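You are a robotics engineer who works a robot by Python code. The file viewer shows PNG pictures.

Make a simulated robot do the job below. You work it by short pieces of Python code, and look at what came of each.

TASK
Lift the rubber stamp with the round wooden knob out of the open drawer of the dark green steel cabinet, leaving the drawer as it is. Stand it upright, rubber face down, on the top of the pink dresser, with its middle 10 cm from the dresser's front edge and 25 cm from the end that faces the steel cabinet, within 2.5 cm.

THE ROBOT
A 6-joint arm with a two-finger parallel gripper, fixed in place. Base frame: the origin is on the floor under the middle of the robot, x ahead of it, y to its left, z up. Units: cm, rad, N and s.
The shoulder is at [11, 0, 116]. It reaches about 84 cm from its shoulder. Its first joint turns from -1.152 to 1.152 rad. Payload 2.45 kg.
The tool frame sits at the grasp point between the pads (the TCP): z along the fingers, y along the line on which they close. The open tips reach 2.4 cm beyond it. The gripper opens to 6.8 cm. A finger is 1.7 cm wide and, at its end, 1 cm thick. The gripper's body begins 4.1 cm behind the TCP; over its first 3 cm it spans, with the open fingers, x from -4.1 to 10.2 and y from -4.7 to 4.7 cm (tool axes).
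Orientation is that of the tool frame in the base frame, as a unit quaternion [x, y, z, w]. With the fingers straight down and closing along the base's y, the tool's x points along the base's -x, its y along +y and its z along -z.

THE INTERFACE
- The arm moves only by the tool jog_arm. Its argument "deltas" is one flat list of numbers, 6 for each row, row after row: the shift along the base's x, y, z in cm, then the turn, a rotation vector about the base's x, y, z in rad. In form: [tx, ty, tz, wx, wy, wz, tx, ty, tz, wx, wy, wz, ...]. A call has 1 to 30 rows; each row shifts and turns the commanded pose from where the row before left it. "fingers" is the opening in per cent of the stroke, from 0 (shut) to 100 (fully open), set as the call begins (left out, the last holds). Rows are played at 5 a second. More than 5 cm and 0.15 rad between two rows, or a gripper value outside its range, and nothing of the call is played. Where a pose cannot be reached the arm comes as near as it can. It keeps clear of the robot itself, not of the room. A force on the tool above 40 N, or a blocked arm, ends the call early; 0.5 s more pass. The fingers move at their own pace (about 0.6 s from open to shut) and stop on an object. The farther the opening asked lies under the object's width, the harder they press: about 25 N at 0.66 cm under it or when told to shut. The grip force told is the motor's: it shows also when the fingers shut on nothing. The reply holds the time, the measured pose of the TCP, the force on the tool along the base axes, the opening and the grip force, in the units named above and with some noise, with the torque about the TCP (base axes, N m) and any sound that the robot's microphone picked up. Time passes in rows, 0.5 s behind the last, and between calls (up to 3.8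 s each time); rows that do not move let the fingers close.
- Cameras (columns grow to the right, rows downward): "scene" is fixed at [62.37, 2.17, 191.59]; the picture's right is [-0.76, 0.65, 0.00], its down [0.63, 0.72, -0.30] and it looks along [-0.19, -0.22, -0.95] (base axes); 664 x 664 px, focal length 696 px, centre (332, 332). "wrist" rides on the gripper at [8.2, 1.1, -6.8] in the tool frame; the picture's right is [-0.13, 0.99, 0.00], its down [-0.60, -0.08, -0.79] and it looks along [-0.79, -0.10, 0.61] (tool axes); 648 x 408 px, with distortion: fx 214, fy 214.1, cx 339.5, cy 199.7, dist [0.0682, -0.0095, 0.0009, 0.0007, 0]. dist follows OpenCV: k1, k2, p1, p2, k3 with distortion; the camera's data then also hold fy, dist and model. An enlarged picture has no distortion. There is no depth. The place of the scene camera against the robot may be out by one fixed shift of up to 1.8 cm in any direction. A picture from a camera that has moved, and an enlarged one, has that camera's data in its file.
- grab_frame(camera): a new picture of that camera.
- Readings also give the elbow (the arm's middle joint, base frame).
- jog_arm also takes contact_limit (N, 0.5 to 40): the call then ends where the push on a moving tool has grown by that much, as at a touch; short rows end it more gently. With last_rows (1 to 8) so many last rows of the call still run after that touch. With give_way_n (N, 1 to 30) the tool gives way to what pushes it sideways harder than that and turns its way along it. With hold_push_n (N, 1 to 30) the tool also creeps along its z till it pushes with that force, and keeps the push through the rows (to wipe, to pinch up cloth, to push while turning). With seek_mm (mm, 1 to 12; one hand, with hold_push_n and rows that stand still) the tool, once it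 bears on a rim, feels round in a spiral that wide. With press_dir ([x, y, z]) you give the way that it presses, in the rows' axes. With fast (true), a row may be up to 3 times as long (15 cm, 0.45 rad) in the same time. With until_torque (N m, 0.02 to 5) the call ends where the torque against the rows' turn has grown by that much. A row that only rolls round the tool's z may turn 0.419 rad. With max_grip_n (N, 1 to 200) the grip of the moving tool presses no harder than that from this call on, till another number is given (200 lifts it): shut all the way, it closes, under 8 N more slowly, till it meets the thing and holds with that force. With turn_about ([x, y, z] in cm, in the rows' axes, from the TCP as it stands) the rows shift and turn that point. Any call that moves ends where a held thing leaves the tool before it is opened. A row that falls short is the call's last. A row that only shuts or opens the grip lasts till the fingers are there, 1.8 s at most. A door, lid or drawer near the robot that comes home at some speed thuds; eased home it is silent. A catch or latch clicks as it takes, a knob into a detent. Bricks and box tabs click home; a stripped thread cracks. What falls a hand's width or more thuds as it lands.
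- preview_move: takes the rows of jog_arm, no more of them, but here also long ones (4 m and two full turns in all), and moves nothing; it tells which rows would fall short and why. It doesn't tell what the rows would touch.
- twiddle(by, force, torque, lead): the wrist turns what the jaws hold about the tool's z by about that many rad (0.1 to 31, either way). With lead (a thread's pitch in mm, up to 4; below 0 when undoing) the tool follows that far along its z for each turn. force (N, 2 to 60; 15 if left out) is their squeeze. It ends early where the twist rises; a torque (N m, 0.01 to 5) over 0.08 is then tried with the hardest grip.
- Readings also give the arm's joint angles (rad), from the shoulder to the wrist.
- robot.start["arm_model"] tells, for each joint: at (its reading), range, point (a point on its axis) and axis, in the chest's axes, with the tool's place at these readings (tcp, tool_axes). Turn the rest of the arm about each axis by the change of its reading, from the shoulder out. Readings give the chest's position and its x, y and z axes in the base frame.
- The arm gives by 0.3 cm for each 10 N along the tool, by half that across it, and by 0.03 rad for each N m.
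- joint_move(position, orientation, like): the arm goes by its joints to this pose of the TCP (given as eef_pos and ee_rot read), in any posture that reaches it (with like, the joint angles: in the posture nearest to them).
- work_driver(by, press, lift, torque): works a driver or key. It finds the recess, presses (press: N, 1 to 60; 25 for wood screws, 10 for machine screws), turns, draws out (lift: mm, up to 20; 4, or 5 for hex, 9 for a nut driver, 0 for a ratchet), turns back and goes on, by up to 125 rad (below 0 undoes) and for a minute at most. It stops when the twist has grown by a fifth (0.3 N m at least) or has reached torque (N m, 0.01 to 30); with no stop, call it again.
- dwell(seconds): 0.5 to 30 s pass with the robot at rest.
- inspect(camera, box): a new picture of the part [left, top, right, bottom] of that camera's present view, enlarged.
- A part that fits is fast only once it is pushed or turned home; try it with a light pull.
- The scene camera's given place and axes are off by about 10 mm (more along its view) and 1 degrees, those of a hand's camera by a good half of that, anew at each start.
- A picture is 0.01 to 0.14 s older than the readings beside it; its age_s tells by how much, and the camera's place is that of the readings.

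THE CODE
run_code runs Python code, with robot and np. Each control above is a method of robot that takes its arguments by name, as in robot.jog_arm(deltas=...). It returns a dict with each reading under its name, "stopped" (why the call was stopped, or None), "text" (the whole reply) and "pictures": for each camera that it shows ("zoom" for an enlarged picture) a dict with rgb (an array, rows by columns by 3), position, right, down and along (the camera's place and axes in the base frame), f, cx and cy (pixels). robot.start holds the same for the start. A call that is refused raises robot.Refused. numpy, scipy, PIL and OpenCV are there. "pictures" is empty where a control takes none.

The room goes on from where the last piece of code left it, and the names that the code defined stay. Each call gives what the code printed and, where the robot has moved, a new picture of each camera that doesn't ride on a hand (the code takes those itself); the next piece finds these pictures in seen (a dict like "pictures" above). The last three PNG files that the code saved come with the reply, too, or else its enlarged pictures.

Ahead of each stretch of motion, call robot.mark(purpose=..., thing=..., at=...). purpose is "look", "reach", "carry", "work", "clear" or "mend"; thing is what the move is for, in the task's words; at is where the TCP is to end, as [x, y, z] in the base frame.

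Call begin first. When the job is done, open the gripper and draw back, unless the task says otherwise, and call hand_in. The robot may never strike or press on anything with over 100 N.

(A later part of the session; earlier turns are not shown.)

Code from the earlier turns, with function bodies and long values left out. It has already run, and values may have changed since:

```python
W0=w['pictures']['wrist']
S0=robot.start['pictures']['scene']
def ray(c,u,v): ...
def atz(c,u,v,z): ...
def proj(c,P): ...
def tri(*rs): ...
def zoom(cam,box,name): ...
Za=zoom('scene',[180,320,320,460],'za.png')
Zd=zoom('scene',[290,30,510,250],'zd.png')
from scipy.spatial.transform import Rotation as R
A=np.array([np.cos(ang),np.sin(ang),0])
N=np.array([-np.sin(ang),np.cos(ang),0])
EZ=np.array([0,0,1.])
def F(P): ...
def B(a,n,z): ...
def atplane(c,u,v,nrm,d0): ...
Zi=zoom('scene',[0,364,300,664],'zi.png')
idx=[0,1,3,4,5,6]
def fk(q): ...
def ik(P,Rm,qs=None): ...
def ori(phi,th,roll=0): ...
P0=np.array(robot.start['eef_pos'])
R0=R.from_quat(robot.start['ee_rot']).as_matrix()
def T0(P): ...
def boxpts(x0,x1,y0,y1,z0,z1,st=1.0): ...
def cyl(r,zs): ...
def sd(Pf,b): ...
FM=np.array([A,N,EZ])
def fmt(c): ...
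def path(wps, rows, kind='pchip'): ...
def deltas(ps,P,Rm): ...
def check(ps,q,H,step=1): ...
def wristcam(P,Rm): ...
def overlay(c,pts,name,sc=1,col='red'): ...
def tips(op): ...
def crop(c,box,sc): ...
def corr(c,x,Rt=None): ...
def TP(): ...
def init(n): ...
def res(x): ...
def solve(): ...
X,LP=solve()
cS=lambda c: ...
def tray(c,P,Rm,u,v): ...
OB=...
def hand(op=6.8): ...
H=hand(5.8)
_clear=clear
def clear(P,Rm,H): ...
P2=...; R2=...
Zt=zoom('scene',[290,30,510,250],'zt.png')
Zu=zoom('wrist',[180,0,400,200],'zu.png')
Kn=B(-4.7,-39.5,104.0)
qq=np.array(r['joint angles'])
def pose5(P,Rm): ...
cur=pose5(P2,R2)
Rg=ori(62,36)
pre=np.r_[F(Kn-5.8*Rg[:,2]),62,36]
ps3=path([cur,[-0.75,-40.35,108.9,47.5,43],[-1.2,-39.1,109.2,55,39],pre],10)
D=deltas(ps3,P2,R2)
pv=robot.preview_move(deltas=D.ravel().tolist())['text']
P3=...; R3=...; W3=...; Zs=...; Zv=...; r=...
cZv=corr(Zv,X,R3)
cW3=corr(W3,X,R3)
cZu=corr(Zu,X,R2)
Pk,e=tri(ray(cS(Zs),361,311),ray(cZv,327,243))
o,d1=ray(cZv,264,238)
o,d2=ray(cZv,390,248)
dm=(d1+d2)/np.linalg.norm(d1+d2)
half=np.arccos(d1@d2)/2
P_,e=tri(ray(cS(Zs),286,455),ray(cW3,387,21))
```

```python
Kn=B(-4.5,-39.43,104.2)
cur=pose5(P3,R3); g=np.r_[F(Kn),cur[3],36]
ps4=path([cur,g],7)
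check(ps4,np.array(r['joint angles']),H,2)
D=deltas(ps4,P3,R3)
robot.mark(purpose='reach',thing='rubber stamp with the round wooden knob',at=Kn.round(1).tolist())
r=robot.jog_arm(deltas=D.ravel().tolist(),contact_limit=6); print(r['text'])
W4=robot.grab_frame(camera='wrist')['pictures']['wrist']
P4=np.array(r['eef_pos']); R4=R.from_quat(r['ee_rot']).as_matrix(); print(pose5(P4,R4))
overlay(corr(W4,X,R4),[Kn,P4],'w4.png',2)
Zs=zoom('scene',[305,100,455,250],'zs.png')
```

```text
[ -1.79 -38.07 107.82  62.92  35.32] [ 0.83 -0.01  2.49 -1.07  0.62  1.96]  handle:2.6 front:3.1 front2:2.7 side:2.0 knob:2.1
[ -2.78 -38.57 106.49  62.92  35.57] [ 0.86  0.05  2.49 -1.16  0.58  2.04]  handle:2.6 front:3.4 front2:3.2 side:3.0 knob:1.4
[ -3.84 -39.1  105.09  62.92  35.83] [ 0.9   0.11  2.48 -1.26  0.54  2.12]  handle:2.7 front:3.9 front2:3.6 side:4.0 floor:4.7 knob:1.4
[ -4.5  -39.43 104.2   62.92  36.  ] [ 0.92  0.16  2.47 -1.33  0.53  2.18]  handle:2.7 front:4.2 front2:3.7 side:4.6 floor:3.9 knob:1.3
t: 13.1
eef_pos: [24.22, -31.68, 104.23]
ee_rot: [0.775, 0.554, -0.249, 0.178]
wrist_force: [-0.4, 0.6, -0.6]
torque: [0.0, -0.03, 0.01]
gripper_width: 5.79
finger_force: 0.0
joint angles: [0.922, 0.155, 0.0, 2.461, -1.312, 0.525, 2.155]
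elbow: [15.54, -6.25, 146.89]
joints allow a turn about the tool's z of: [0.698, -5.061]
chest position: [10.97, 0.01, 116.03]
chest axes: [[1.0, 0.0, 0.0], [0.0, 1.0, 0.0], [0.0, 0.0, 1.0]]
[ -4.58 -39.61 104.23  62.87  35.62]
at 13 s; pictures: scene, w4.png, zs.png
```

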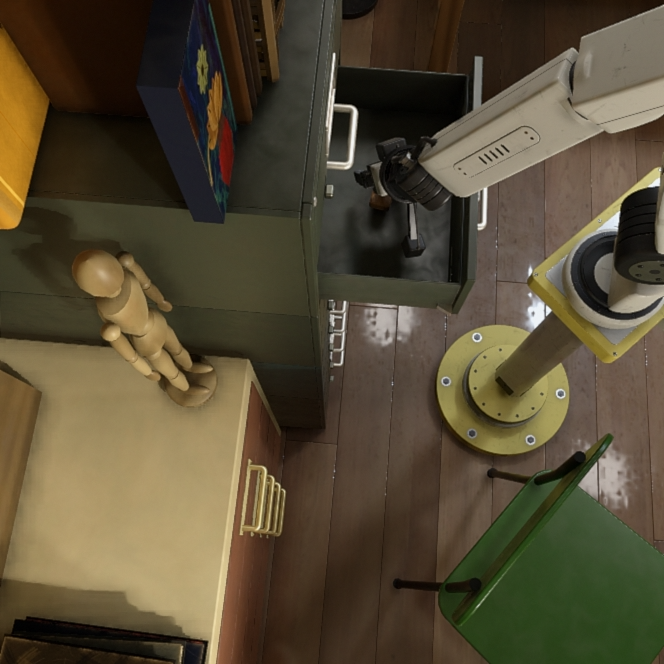

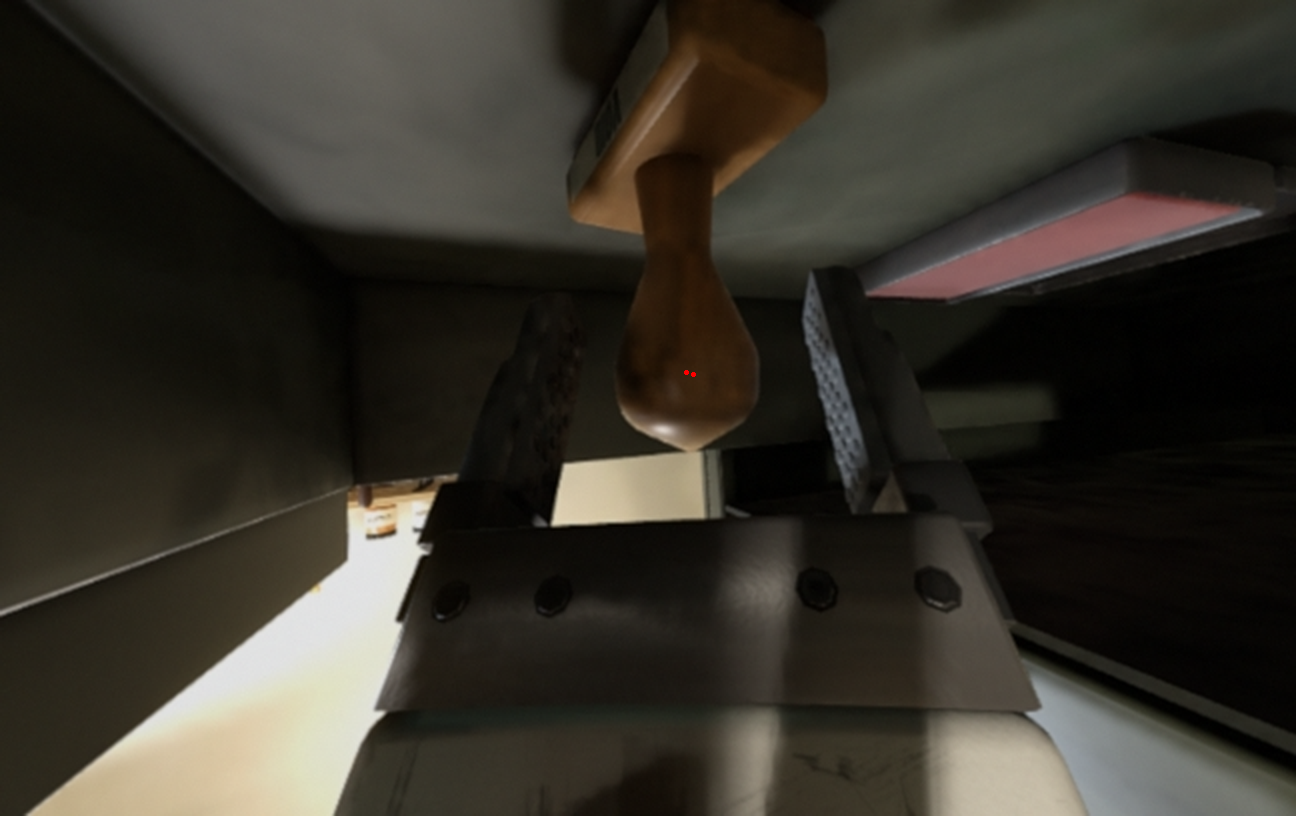

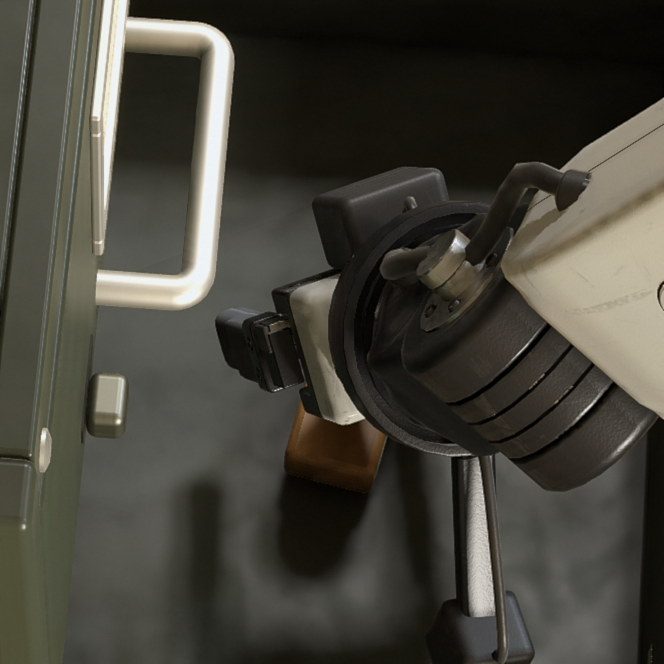

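```python
r=robot.jog_arm(deltas=[0]*6,fingers=0); print(r['text'])
W5=robot.grab_frame(camera='wrist')['pictures']['wrist']
P5=np.array(r['eef_pos']); R5=R.from_quat(r['ee_rot']).as_matrix(); print(pose5(P5,R5))
overlay(corr(W5,X,R5),[Kn,P5],'w5.png',2)
# dresser, with calibrated cameras
zt=LP['corner'][2]
c0=atz(cS(Za),323,187,zt); f1=atz(cS(Zi),468,660,zt); e1=atz(cS(S0),0,338,zt)
print(F(c0),F(f1),F(e1))
cW0=corr(W0,X,R0); print('front edge by wrist',F(atz(cW0,164.5,40.5,zt)),F(atz(cW0,240+1000/6-0.5,120+415/6,zt)),F(atz(cW0,240+300/6,120,zt)))
cW4=corr(W4,X,R4)
print('stamp bottom',F(atplane(cW4,284,95,A,-7.5)),F(atplane(cW4,411,14,A,-1.55)),'top',F(atplane(cW4,413,48,A,-1.55)))
print('floor junction',F(atplane(cW4,15,0,N,-29.4)),F(atplane(cW4,143,110,N,-29.4)))
```

```text
t: 13.7
eef_pos: [24.21, -31.68, 104.23]
ee_rot: [0.776, 0.552, -0.249, 0.18]
wrist_force: [-1.0, -0.1, 0.2]
mean force: [-0.14, -0.29, 0.03]
torque: [-0.01, 0.02, 0.01]
gripper_width: 2.96
finger_force: 25.1
joint angles: [0.923, 0.154, 0.0, 2.464, -1.33, 0.522, 2.175]
elbow: [15.34, -6.1, 146.97]
joints allow a turn about the tool's z of: [0.698, -5.061]
chest position: [10.97, 0.01, 116.03]
chest axes: [[1.0, 0.0, 0.0], [0.0, 1.0, 0.0], [0.0, 0.0, 1.0]]
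[ -4.59 -39.61 104.23  63.24  35.76]
[ 17.4  -59.27  75.91] [ 64.5  -58.21  75.91] [  17.98 -102.24   75.91]
front edge by wrist [ 17.48 -59.21  75.91] [ 94.74 -56.63  75.91] [ 45.47 -58.63  75.91]
stamp bottom [ -7.5  -37.61  98.93] [ -1.55 -40.98  98.96] top [ -1.55 -40.99 100.03]
floor junction [ -6.2 -29.4  97.9] [-14.41 -29.4   97.71]
at 14 s; pictures: scene, w5.png
```

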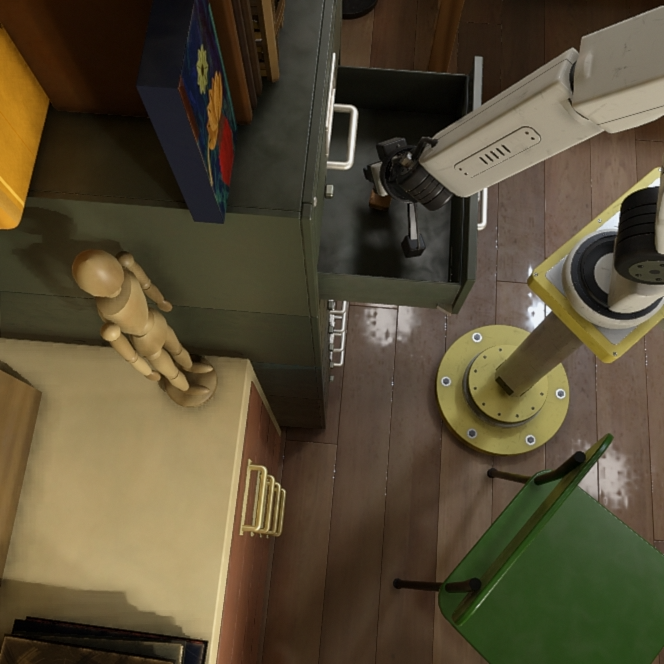

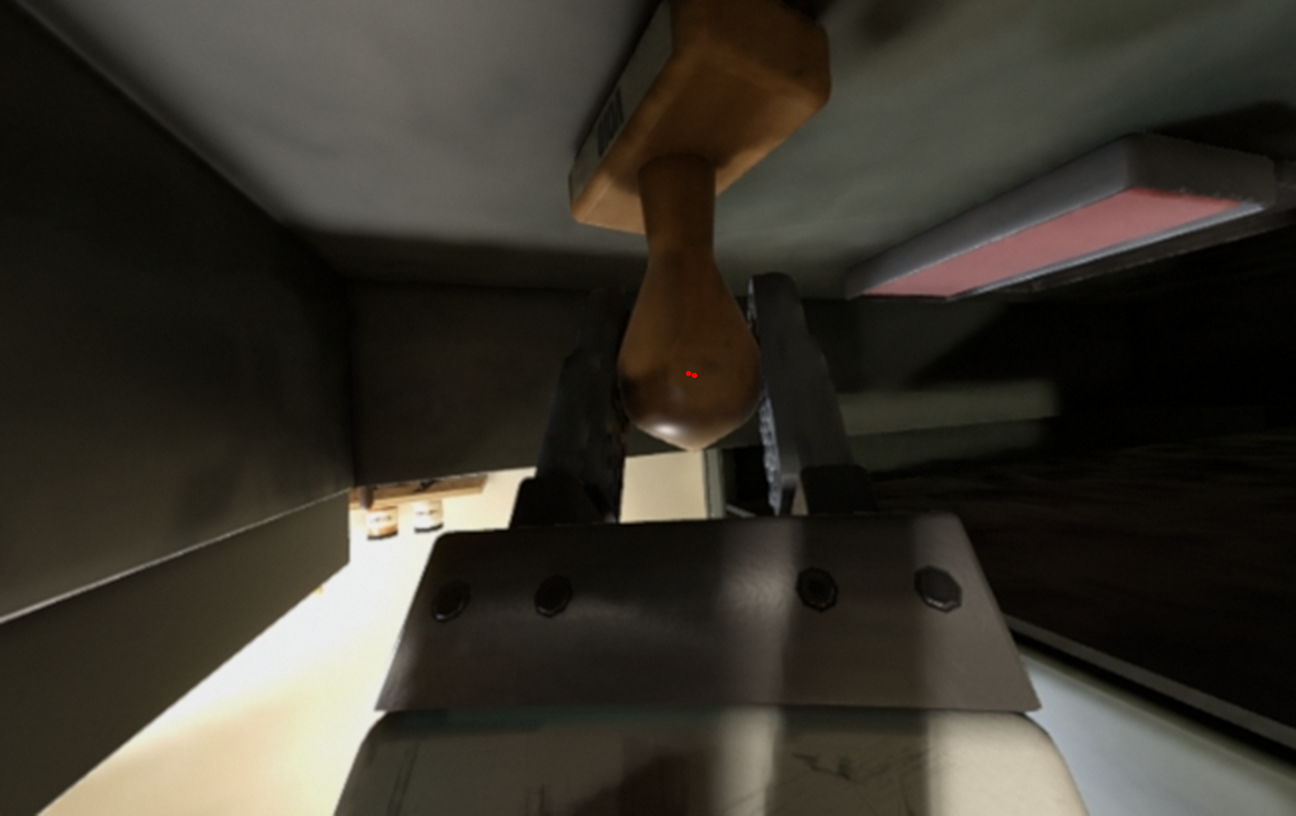

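```python
clear=_clear
OB.update({'mann':(13,29,-75,-62,75,129),'dresser':(17.3,140,-105,-58,0,75.9),'books':(58,85,-85,-58,75,86),'shelf':(22,120,-110,-87,75,130)})
print('books',F(atz(cS(Zi),460,612,78)),F(atz(cS(Zi),58,560,78)),'shelf',F(atz(cS(Zi),92,62,75.9)),F(atz(cS(Zi),0,480,75.9)))
stamp=(boxpts(-3.4,3.4,-1.9,1.9,-6.4,-4.3)@FM)@R5
HS=np.vstack([hand(3.0),stamp])
cur=pose5(P5,R5); TH=cur[4]
tg=np.array([42.5,-68.55])
wps=[cur,[-4.2,-38.8,109,64,34],[-2.8,-38.3,114,63,30],[3,-38.6,116.6,56,27],[12,-39.3,116.8,42,27],[21,-41,115.5,28,29],[33,-49,108,5,33],[41,-62,95,-15,TH],[tg[0],tg[1],85.5,-20,TH]]
ps5=path(wps,38)
q5=check(ps5,np.array(r['joint angles']),HS)
D=deltas(ps5,P5,R5); print(np.linalg.norm(D[:,:3],axis=1).max(),np.linalg.norm(D[:,3:],axis=1).max())
```

```text
books [ 61.31 -58.89  78.  ] [ 60.94 -86.54  78.  ] shelf [ 26.54 -92.98  75.9 ] [ 56.53 -92.65  75.9 ]
[ -4.58 -39.57 104.43  63.3   35.73] [ 0.92  0.15  2.46 -1.3   0.53  2.15]  handle:2.4 front:4.4 front2:4.0 side:4.7 floor:0.1
[ -4.57 -39.45 105.03  63.48  35.59] [ 0.92  0.13  2.46 -1.26  0.54  2.1 ]  cab:4.9 handle:2.3 front:4.4 front2:4.0 side:4.7 floor:0.7
[ -4.52 -39.27 106.01  63.7   35.3 ] [ 0.92  0.09  2.46 -1.19  0.55  2.03]  cab:4.9 handle:2.2 front:4.3 front2:4.0 side:4.7 floor:1.7
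[ -4.4  -39.04 107.34  63.91  34.78] [ 0.92  0.04  2.45 -1.09  0.57  1.92]  handle:2.0 front:4.1 front2:3.9 side:4.5 floor:3.0
[ -4.2  -38.8  108.99  64.    34.  ] [ 0.92 -0.01  2.44 -0.98  0.6   1.8 ]  handle:2.1 front:4.2 front2:4.0 side:4.7 floor:4.6
[ -3.85 -38.55 111.07  63.83  32.62] [ 0.92 -0.08  2.42 -0.85  0.65  1.65]  handle:2.7 front:4.0
[ -3.19 -38.33 113.28  63.31  30.7 ] [ 0.92 -0.14  2.39 -0.71  0.71  1.5 ]  handle:2.4
[ -1.96 -38.32 114.81  62.16  29.12] [ 0.89 -0.18  2.37 -0.63  0.77  1.42]  handle:2.2
[  0.49 -38.45 116.05  59.24  27.63] [ 0.82 -0.21  2.35 -0.57  0.83  1.37]  handle:2.3
[  3.24 -38.61 116.61  55.67  27.  ] [ 0.73 -0.23  2.34 -0.55  0.86  1.37]  handle:3.2 latch:4.0
[  5.86 -38.78 116.71  51.82  27.  ] [ 0.64 -0.23  2.34 -0.55  0.87  1.39]  handle:3.8 latch:3.9 side:4.1
[  8.54 -38.98 116.77  47.55  27.  ] [ 0.56 -0.22  2.33 -0.55  0.88  1.4 ]  cab:4.9 latch:4.7 side:3.4
[ 11.22 -39.22 116.8   43.23  27.  ] [ 0.47 -0.21  2.32 -0.55  0.88  1.41]  cab:4.7 cabside:4.4 side:3.1
[ 13.88 -39.53 116.72  39.12  27.14] [ 0.4  -0.18  2.3  -0.55  0.88  1.42]  cab:4.4 cabside:4.0 side:2.6
[ 16.58 -39.97 116.4   35.03  27.72] [ 0.32 -0.14  2.27 -0.57  0.86  1.44]  cab:4.4 cabside:4.0 side:2.6
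[ 19.19 -40.51 115.91  30.99  28.47] [ 0.26 -0.1   2.25 -0.6   0.84  1.46]  cab:4.1 cabside:3.8 side:3.5
[ 21.56 -41.18 115.35  27.02  29.15] [ 0.21 -0.05  2.22 -0.63  0.81  1.47]  
[ 23.83 -42.12 114.54  23.02  29.83] [ 0.17  0.01  2.18 -0.66  0.78  1.47]  
[ 26.03 -43.32 113.43  19.    30.54] [ 0.14  0.08  2.15 -0.69  0.73  1.47]  
[ 28.12 -44.72 112.11  15.03  31.26] [ 0.13  0.16  2.1  -0.73  0.67  1.47]  
[ 30.07 -46.24 110.66  11.2   31.96] [ 0.12  0.24  2.05 -0.78  0.62  1.47]  
[ 31.82 -47.81 109.15   7.58  32.59] [ 0.12  0.32  2.   -0.82  0.57  1.46]  
[ 33.34 -49.37 107.65   4.23  33.12] [ 0.12  0.39  1.95 -0.85  0.52  1.45]  
[ 34.77 -51.03 106.09   0.95  33.64] [ 0.13  0.47  1.89 -0.89  0.47  1.43]  
[ 36.14 -52.83 104.41  -2.3   34.17] [ 0.14  0.55  1.82 -0.92  0.43  1.41]  
[ 37.42 -54.71 102.64  -5.43  34.67] [ 0.15  0.63  1.75 -0.94  0.39  1.38]  
[ 38.59 -56.64 100.78  -8.38  35.11] [ 0.16  0.71  1.67 -0.94  0.35  1.33]  
[ 39.6  -58.55  98.85 -11.02  35.47] [ 0.17  0.8   1.58 -0.93  0.31  1.27]  
[ 40.41 -60.36  96.9  -13.25  35.69] [ 0.19  0.88  1.49 -0.89  0.28  1.18]  
[ 41.   -62.    95.   -15.    35.76] [ 0.2   0.96  1.4  -0.83  0.27  1.09]  
[ 41.45 -63.47  93.13 -16.38  35.76] [ 0.21  1.04  1.31 -0.75  0.26  0.99]  
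[ 41.82 -64.77  91.33 -17.52  35.76] [ 0.23  1.11  1.22 -0.68  0.25  0.88]  
[ 42.09 -65.9   89.68 -18.41  35.76] [ 0.24  1.18  1.14 -0.6   0.25  0.79]  
[ 42.28 -66.84  88.24 -19.06  35.76] [ 0.24  1.25  1.06 -0.54  0.26  0.71]  
[ 42.4  -67.58  87.07 -19.51  35.76] [ 0.25  1.3   0.99 -0.48  0.27  0.64]  dresser:4.8
[ 42.46 -68.12  86.21 -19.8   35.76] [ 0.25  1.34  0.94 -0.44  0.28  0.59]  dresser:3.9
[ 42.49 -68.44  85.68 -19.95  35.76] [ 0.26  1.36  0.9  -0.42  0.29  0.57]  dresser:3.4
[ 42.5  -68.55  85.5  -20.    35.76] [ 0.26  1.37  0.89 -0.41  0.29  0.56]  dresser:3.2
2.924526294058445 0.07531550328965049
at 14 s; pictures: none, as the robot has not moved
```

```python
wps=[cur,[-4.2,-38.4,109,64,34],[-2.8,-37.9,114,63,29],[3,-38.2,117,56,25.5],[12,-38.8,117.2,42,25.5],[21,-40.4,116,28,28],[33.5,-48.5,108.5,5,33],[41.2,-62,95.5,-15,TH],[tg[0],tg[1],86,-20,TH]]
ps5=path(wps,38)
q5=check(ps5,np.array(r['joint angles']),HS,3)
D=deltas(ps5,P5,R5)
pv=robot.preview_move(deltas=D[:30].ravel().tolist())['text']; print(pv)
ps5=path(wps,30); D=deltas(ps5,P5,R5); print(np.linalg.norm(D[:,:3],axis=1).max(),np.linalg.norm(D[:,3:],axis=1).max())
pv=robot.preview_move(deltas=D.ravel().tolist())['text']; print(pv)
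if 'every row is in reach' in pv:
    robot.mark(purpose='carry',thing='rubber stamp with the round wooden knob',at=B(tg[0],tg[1],82.2).round(1).tolist())
    r=robot.jog_arm(deltas=D.ravel().tolist()); print(r['text'])
    W6=robot.grab_frame(camera='wrist')['pictures']['wrist']
    P6=np.array(r['eef_pos']); R6=R.from_quat(r['ee_rot']).as_matrix(); print(pose5(P6,R6))
    overlay(corr(W6,X,R6),[P6,LP['corner'],LP['t1'],LP['t2']],'w6.png',2)
```

```text
[ -4.58 -39.54 104.43  63.3   35.74] [ 0.92  0.15  2.46 -1.3   0.53  2.15]  handle:2.5 front:4.4 front2:3.9 side:4.7 floor:0.1
[ -4.4  -38.72 107.32  63.91  34.85] [ 0.92  0.04  2.46 -1.1   0.57  1.93]  handle:2.3 front:3.8 front2:3.6 side:4.5 floor:3.0
[ -3.2  -37.93 113.21  63.32  29.91] [ 0.92 -0.15  2.4  -0.69  0.71  1.47]  handle:2.8 front:4.8
[  3.1  -38.21 117.    55.87  25.5 ] [ 0.75 -0.24  2.33 -0.5   0.88  1.32]  handle:3.6 latch:4.5
[ 11.16 -38.72 117.2   43.33  25.5 ] [ 0.48 -0.23  2.31 -0.5   0.9   1.36]  cabside:4.9 side:3.5
[ 19.21 -39.94 116.38  30.92  27.36] [ 0.25 -0.12  2.25 -0.57  0.86  1.43]  cab:4.8 cabside:4.4 side:3.9
[ 26.24 -42.7  113.96  18.99  29.97] [ 0.13  0.06  2.15 -0.67  0.75  1.46]  
[ 32.23 -47.21 109.72   7.74  32.5 ] [ 0.1   0.3   2.   -0.8   0.59  1.46]  
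[ 36.51 -52.35 105.02  -2.1   34.18] [ 0.12  0.53  1.82 -0.9   0.45  1.41]  
[ 39.85 -58.33  99.46 -10.87  35.46] [ 0.17  0.79  1.58 -0.91  0.32  1.25]  
[ 41.58 -63.41  93.73 -16.32  35.76] [ 0.21  1.03  1.31 -0.74  0.27  0.97]  
[ 42.33 -66.83  88.78 -19.04  35.76] [ 0.24  1.23  1.06 -0.53  0.27  0.7 ]  
[ 42.5  -68.44  86.18 -19.95  35.76] [ 0.26  1.35  0.91 -0.42  0.29  0.56]  dresser:3.9
[ 42.5  -68.55  86.   -20.    35.76] [ 0.26  1.36  0.9  -0.41  0.29  0.55]  dresser:3.7
every row is in reach
3.744758494938781 0.09719780581161494
every row is in reach
t: 19.9
eef_pos: [78.02, -19.6, 86.01]
ee_rot: [0.213, 0.928, -0.071, 0.299]
wrist_force: [-0.2, -0.1, -0.4]
torque: [-0.02, -0.02, 0.01]
gripper_width: 2.93
finger_force: 24.6
joint angles: [0.255, 1.347, 0.0, 0.925, -0.445, 0.278, 0.588]
elbow: [41.53, -7.9, 120.14]
joints allow a turn about the tool's z of: [2.443, -3.491]
chest position: [10.97, 0.01, 116.03]
chest axes: [[1.0, 0.0, 0.0], [0.0, 1.0, 0.0], [0.0, 0.0, 1.0]]
[ 42.52 -68.29  86.01 -20.25  35.78]
at 20 s; pictures: scene, w6.png
```

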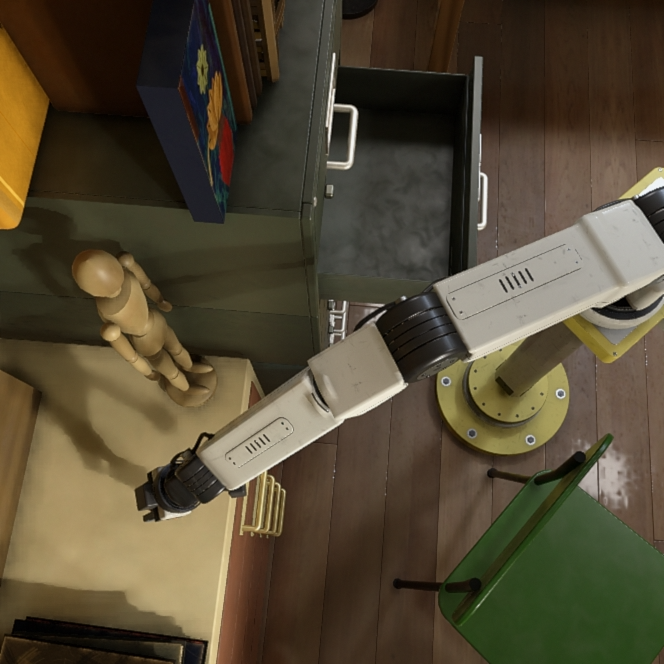

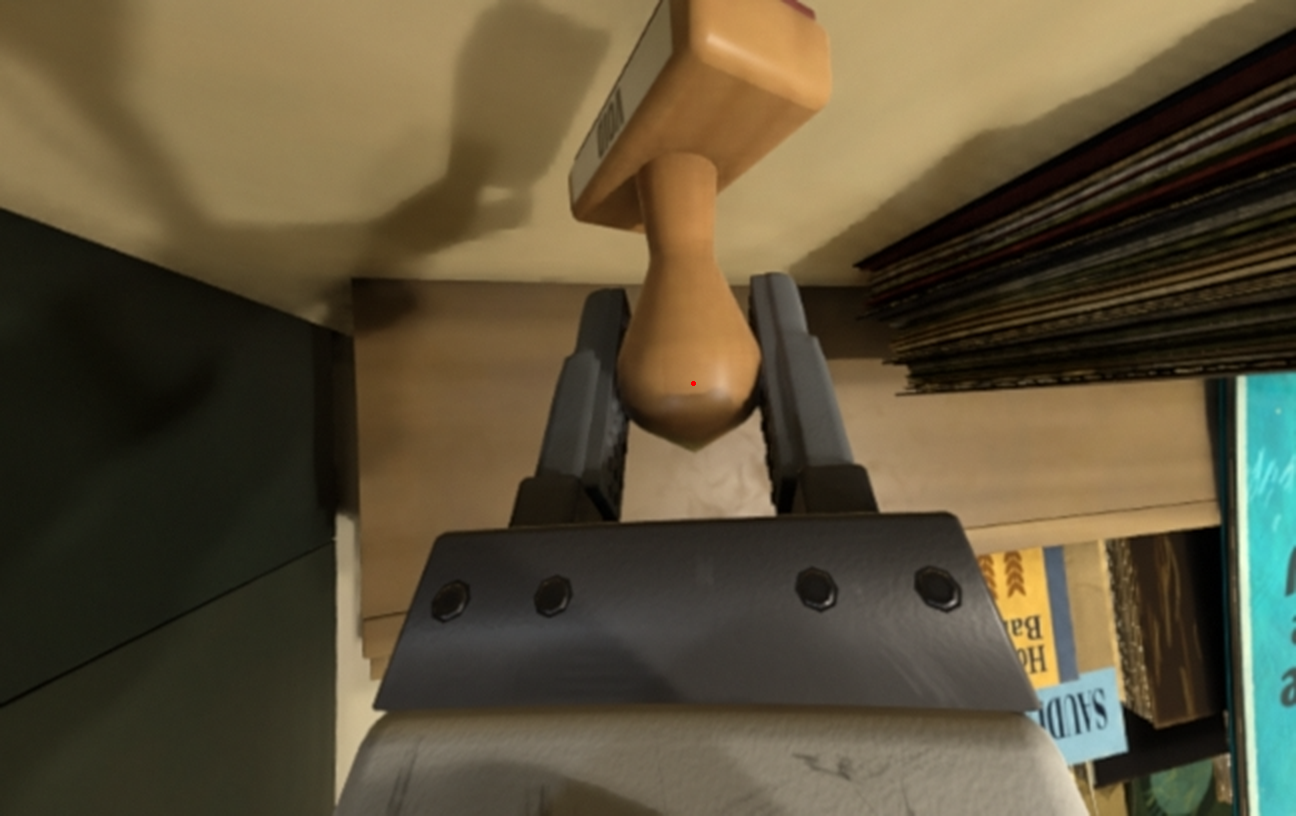

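```python
w=robot.grab_frame(camera='wrist'); print(w['text']); W6=w['pictures']['wrist']
if 'eef_pos' in w: P6=np.array(w['eef_pos']); R6=R.from_quat(w['ee_rot']).as_matrix()
cW6=corr(W6,X,R6)
Rc=np.c_[W6['right'],W6['down'],W6['along']]@np.linalg.inv(R0.T@np.c_[W0['right'],W0['down'],W0['along']]); Pc=W6['position']-Rc@R0.T@(W0['position']-P0); print('pose from cam',pose5(Pc,Rc))
P_,e=tri(ray(cS(Zi),92,62),ray(cW6,176,139)); print('shelf corner',F(P_),e)
P_,e=tri(ray(cS(Zi),58,559),ray(cW6,427,133)); print('book corner',F(P_),e)
print('end edge by wrist',F(atz(cW6,0,104,75.9)),F(atz(cW6,165,165,75.9)))
Zw=zoom('scene',[115,440,265,590],'zw.png')
overlay(cS(Zw),list(P6+tips(2.95)@R6.T)+list(P6+np.array([[-4.1,s*1.5,z] for s in(-1,1) for z in(-4,-7.7)])@R6.T)+[B(42.5,-58.7,75.9)],'zw.png',2)
```

```text
taken
pose from cam [ 42.45 -68.28  85.97 -20.32  36.04]
shelf corner [ 26.62 -92.75  76.4 ] [0.01, 0.01]
book corner [ 61.09 -87.11  76.57] [0.03, 0.03]
end edge by wrist [ 16.88 -85.96  75.9 ] [  16.72 -112.37   75.9 ]
at 20 s; pictures: zw.png
```

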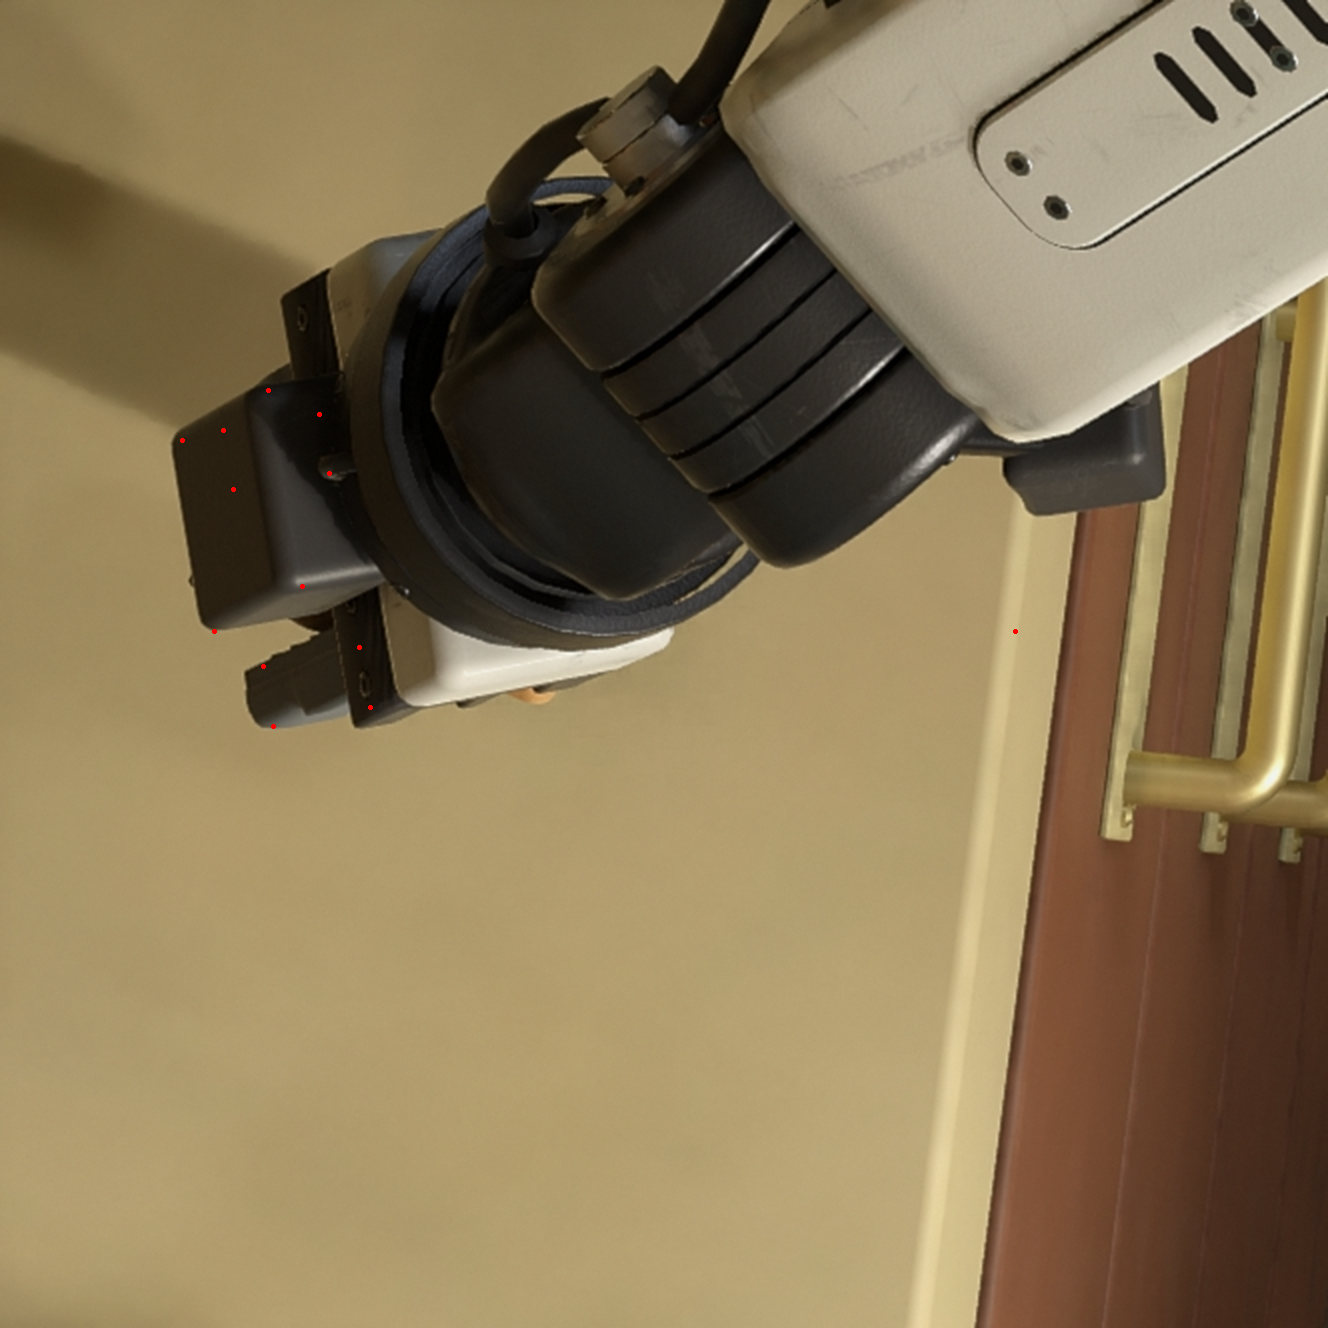

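```python
rows=[np.r_[-0.05*N-0.5*EZ,0,0,0] for _ in range(5)]+[np.r_[-0.3*EZ,0,0,0]]+[np.r_[-0.2*EZ,0,0,0] for _ in range(9)]
robot.mark(purpose='carry',thing='rubber stamp with the round wooden knob',at=B(tg[0],tg[1],82.5).round(1).tolist())
r=robot.jog_arm(deltas=np.ravel(rows).tolist(),contact_limit=2.5); print(r['text'])
W7=robot.grab_frame(camera='wrist')['pictures']['wrist']
P7=np.array(r['eef_pos']); R7=R.from_quat(r['ee_rot']).as_matrix(); print(pose5(P7,R7))
overlay(corr(W7,X,R7),[P7],'w7.png',2)
```

```text
t: 22.8
eef_pos: [78.09, -19.89, 82.57]
ee_rot: [0.213, 0.927, -0.071, 0.3]
wrist_force: [1.0, -0.4, -0.3]
torque: [0.01, -0.03, -0.02]
gripper_width: 2.93
finger_force: 25.5
joint angles: [0.258, 1.452, 0.0, 0.822, -0.443, 0.276, 0.585]
elbow: [41.83, -8.19, 116.78]
joints allow a turn about the tool's z of: [2.443, -3.491]
chest position: [10.97, 0.01, 116.03]
chest axes: [[1.0, 0.0, 0.0], [0.0, 1.0, 0.0], [0.0, 0.0, 1.0]]
stopped in row 12: the force on the tool changed by as much as was asked; the commanded pose now lies on the row's line, as far along as the tool got
[ 42.37 -68.55  82.57 -20.22  35.92]
at 23 s; pictures: scene, w7.png
```

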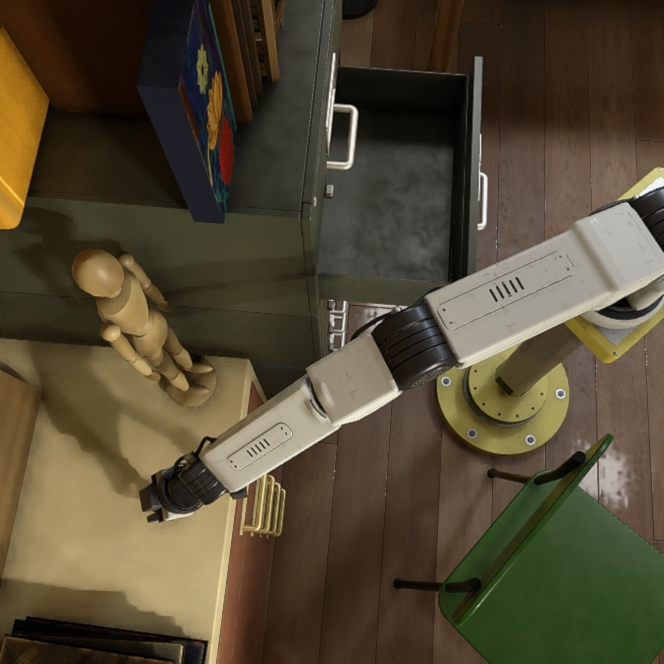

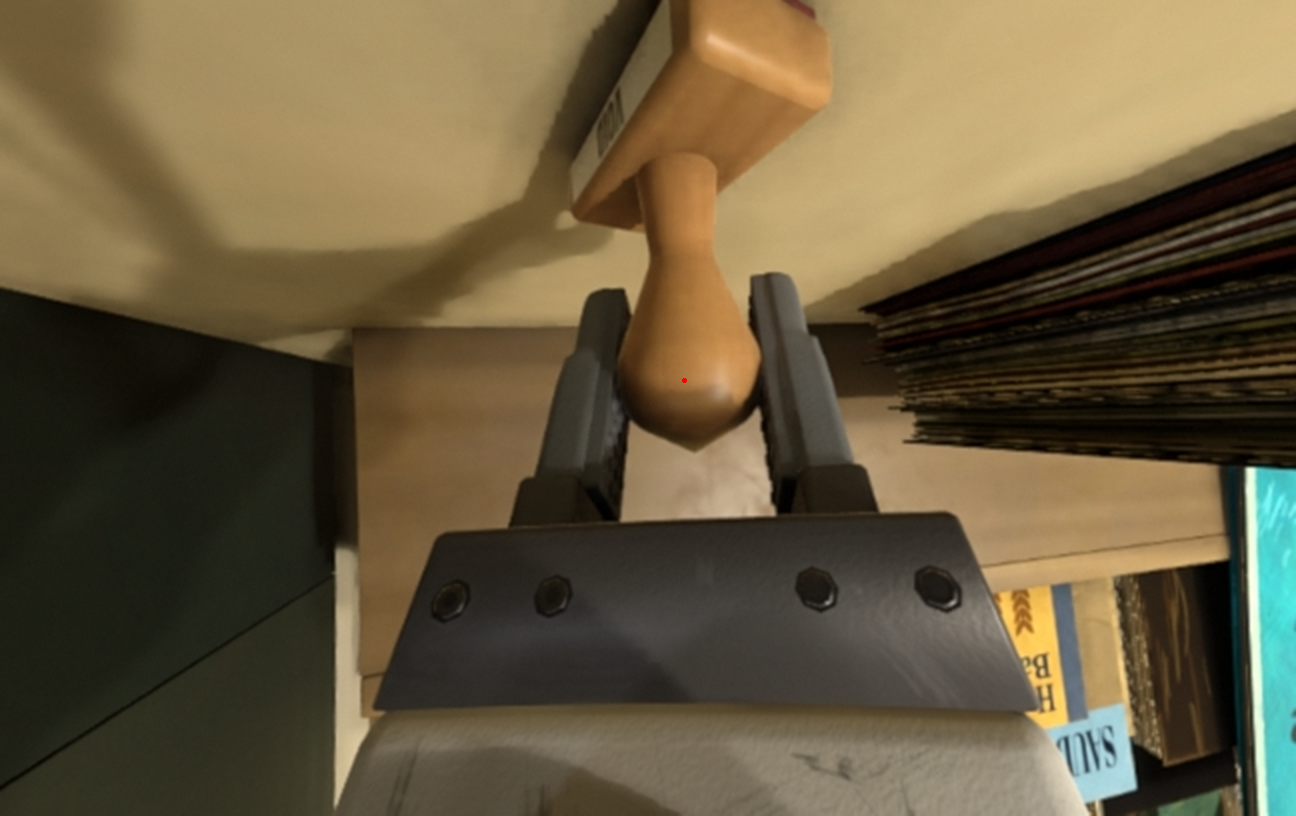

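```python
cur=pose5(P7,R7)
b1=np.r_[F(P7-6*R7[:,2]),cur[3],cur[4]-1]
end=[38,-55,99,-20,25]
ps8=path([cur,b1,end],12)
check(ps8,np.array(r['joint angles']),hand(6.8),2)
D=np.vstack([np.zeros((3,6)),deltas(ps8,P7,R7)])
pv=robot.preview_move(deltas=D.ravel().tolist())['text']; print(pv)
if 'every row is in reach' in pv:
    robot.mark(purpose='clear',thing='rubber stamp with the round wooden knob',at=B(*end[:3]).round(1).tolist())
    r=robot.jog_arm(deltas=D.ravel().tolist(),fingers=100); print(r['text'])
    W8=robot.grab_frame(camera='wrist')['pictures']['wrist']
    P8=np.array(r['eef_pos']); R8=R.from_quat(r['ee_rot']).as_matrix()
    overlay(corr(W8,X,R8),[],'w8.png',2)
    Zx=zoom('scene',[115,440,265,590],'zx.png')
```

```text
[ 42.27 -68.28  82.99 -20.22  35.89] [ 0.26  1.43  0.86 -0.45  0.26  0.59]  dresser:4.6
[ 41.57 -66.38  85.86 -20.22  35.37] [ 0.25  1.28  1.07 -0.55  0.22  0.71]  
[ 40.65 -63.65  89.47 -20.21  34.08] [ 0.24  1.12  1.28 -0.62  0.2   0.79]  
[ 39.72 -60.77  92.96 -20.16  31.78] [ 0.23  0.97  1.44 -0.55  0.22  0.73]  
[ 38.79 -57.74  96.29 -20.09  28.5 ] [ 0.22  0.83  1.57 -0.42  0.28  0.61]  
[ 38.1  -55.35  98.67 -20.01  25.47] [ 0.21  0.74  1.65 -0.32  0.34  0.53]  
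[ 38. -55.  99. -20.  25.] [ 0.2   0.72  1.66 -0.31  0.35  0.52]  
every row is in reach
t: 26.4
eef_pos: [65.73, -13.0, 99.1]
ee_rot: [0.219, 0.951, -0.047, 0.212]
wrist_force: [-0.8, -0.1, 0.5]
torque: [0.02, 0.03, 0.02]
gripper_width: 6.81
finger_force: 0.0
joint angles: [0.204, 0.721, 0.0, 1.658, -0.297, 0.351, 0.506]
elbow: [33.59, -4.7, 138.03]
joints allow a turn about the tool's z of: [2.443, -3.491]
chest position: [10.97, 0.01, 116.03]
chest axes: [[1.0, 0.0, 0.0], [0.0, 1.0, 0.0], [0.0, 0.0, 1.0]]
at 26 s; pictures: scene, w8.png, zx.png
```

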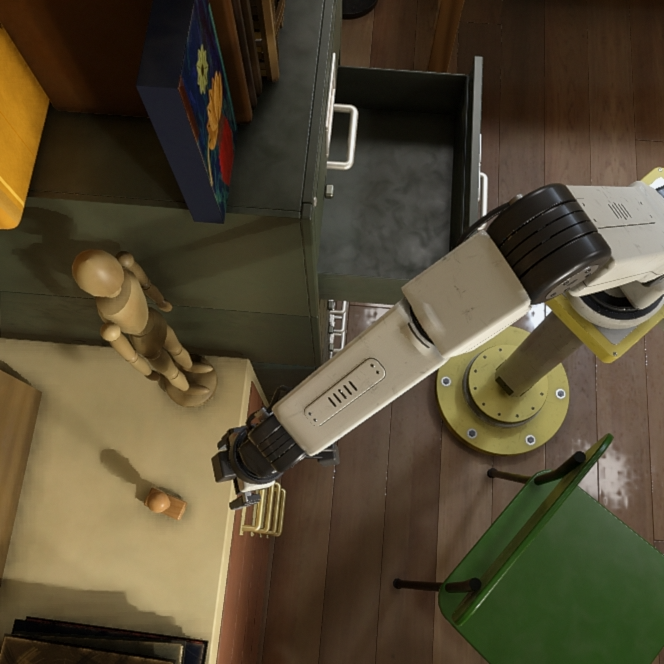

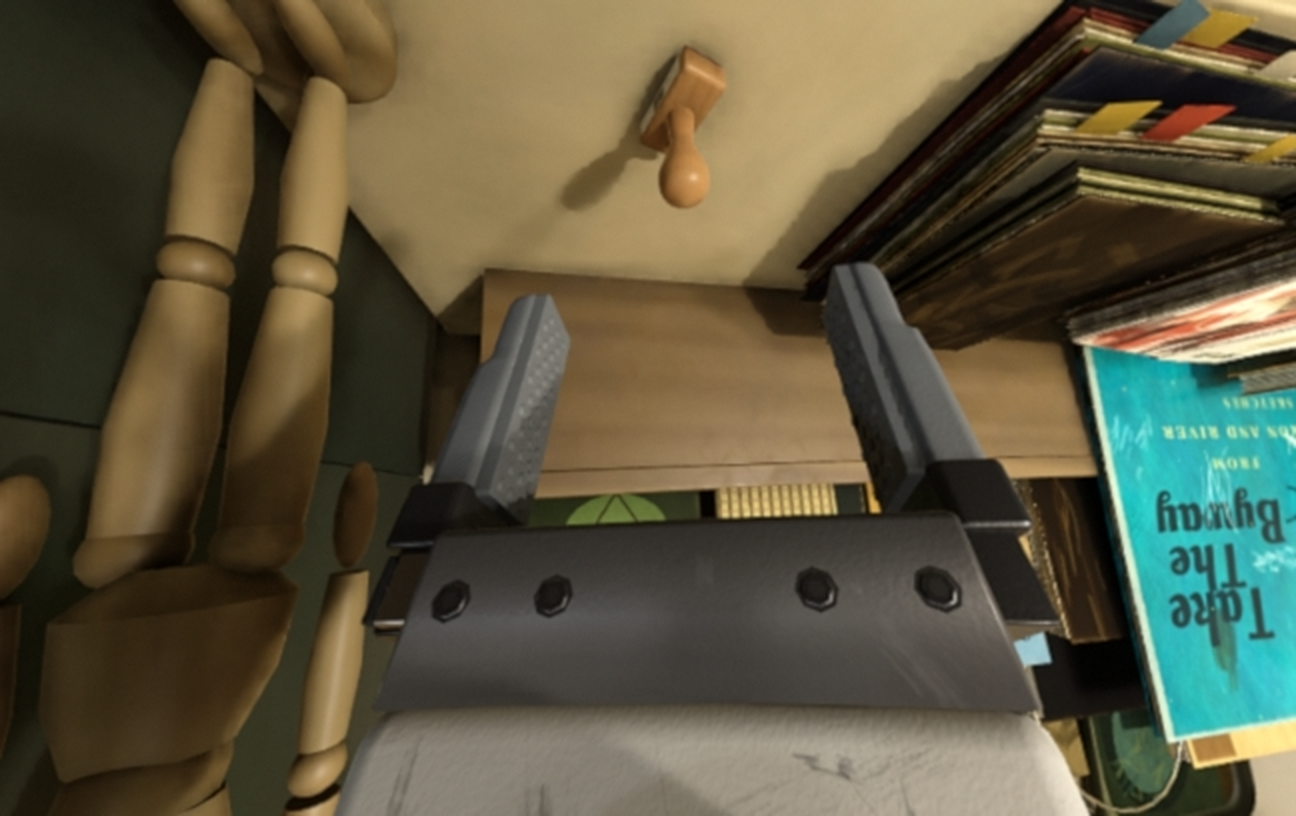

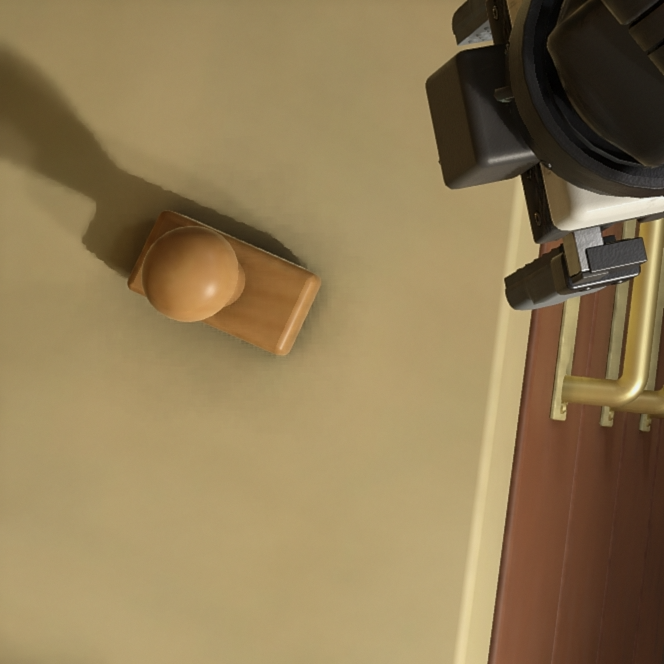

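```python
zt=76.25
M=np.mean([atz(cS(Zx),*p,zt+1.5) for p in [(163,209),(323,277),(284,358),(125,289)]],axis=0)
c0=atz(cS(Za),326,186,zt); f1=atz(cS(Zi),470,660,zt); e1=atz(cS(S0),0,338,zt)
dl=lambda P,a,b: abs(np.cross(P-a,(b-a)/np.linalg.norm(b-a))[2])
print('middle',F(M),'front',dl(M,c0,f1),'end',dl(M,c0,e1))
print('knob',F(tri(ray(cS(Zx),191,274),ray(corr(W8,X,R8),342,90))[0]))
Zy=zoom('scene',[290,30,510,250],'zy.png')
```

```text
middle [ 42.48 -68.65  77.75] front 10.10901343623173 end 24.902002045062382
knob [ 42.45 -68.62  82.59]
at 26 s; pictures: zy.png
```

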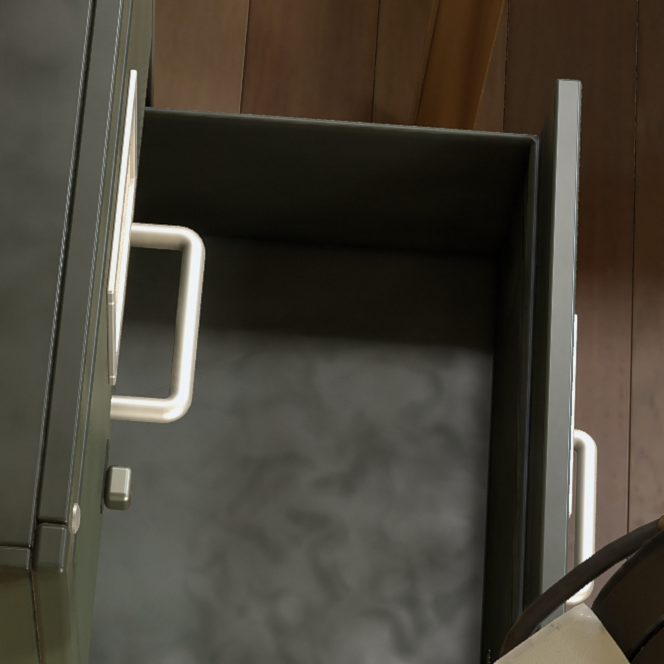

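Request:
hand_in()

```text
Handed in.
```

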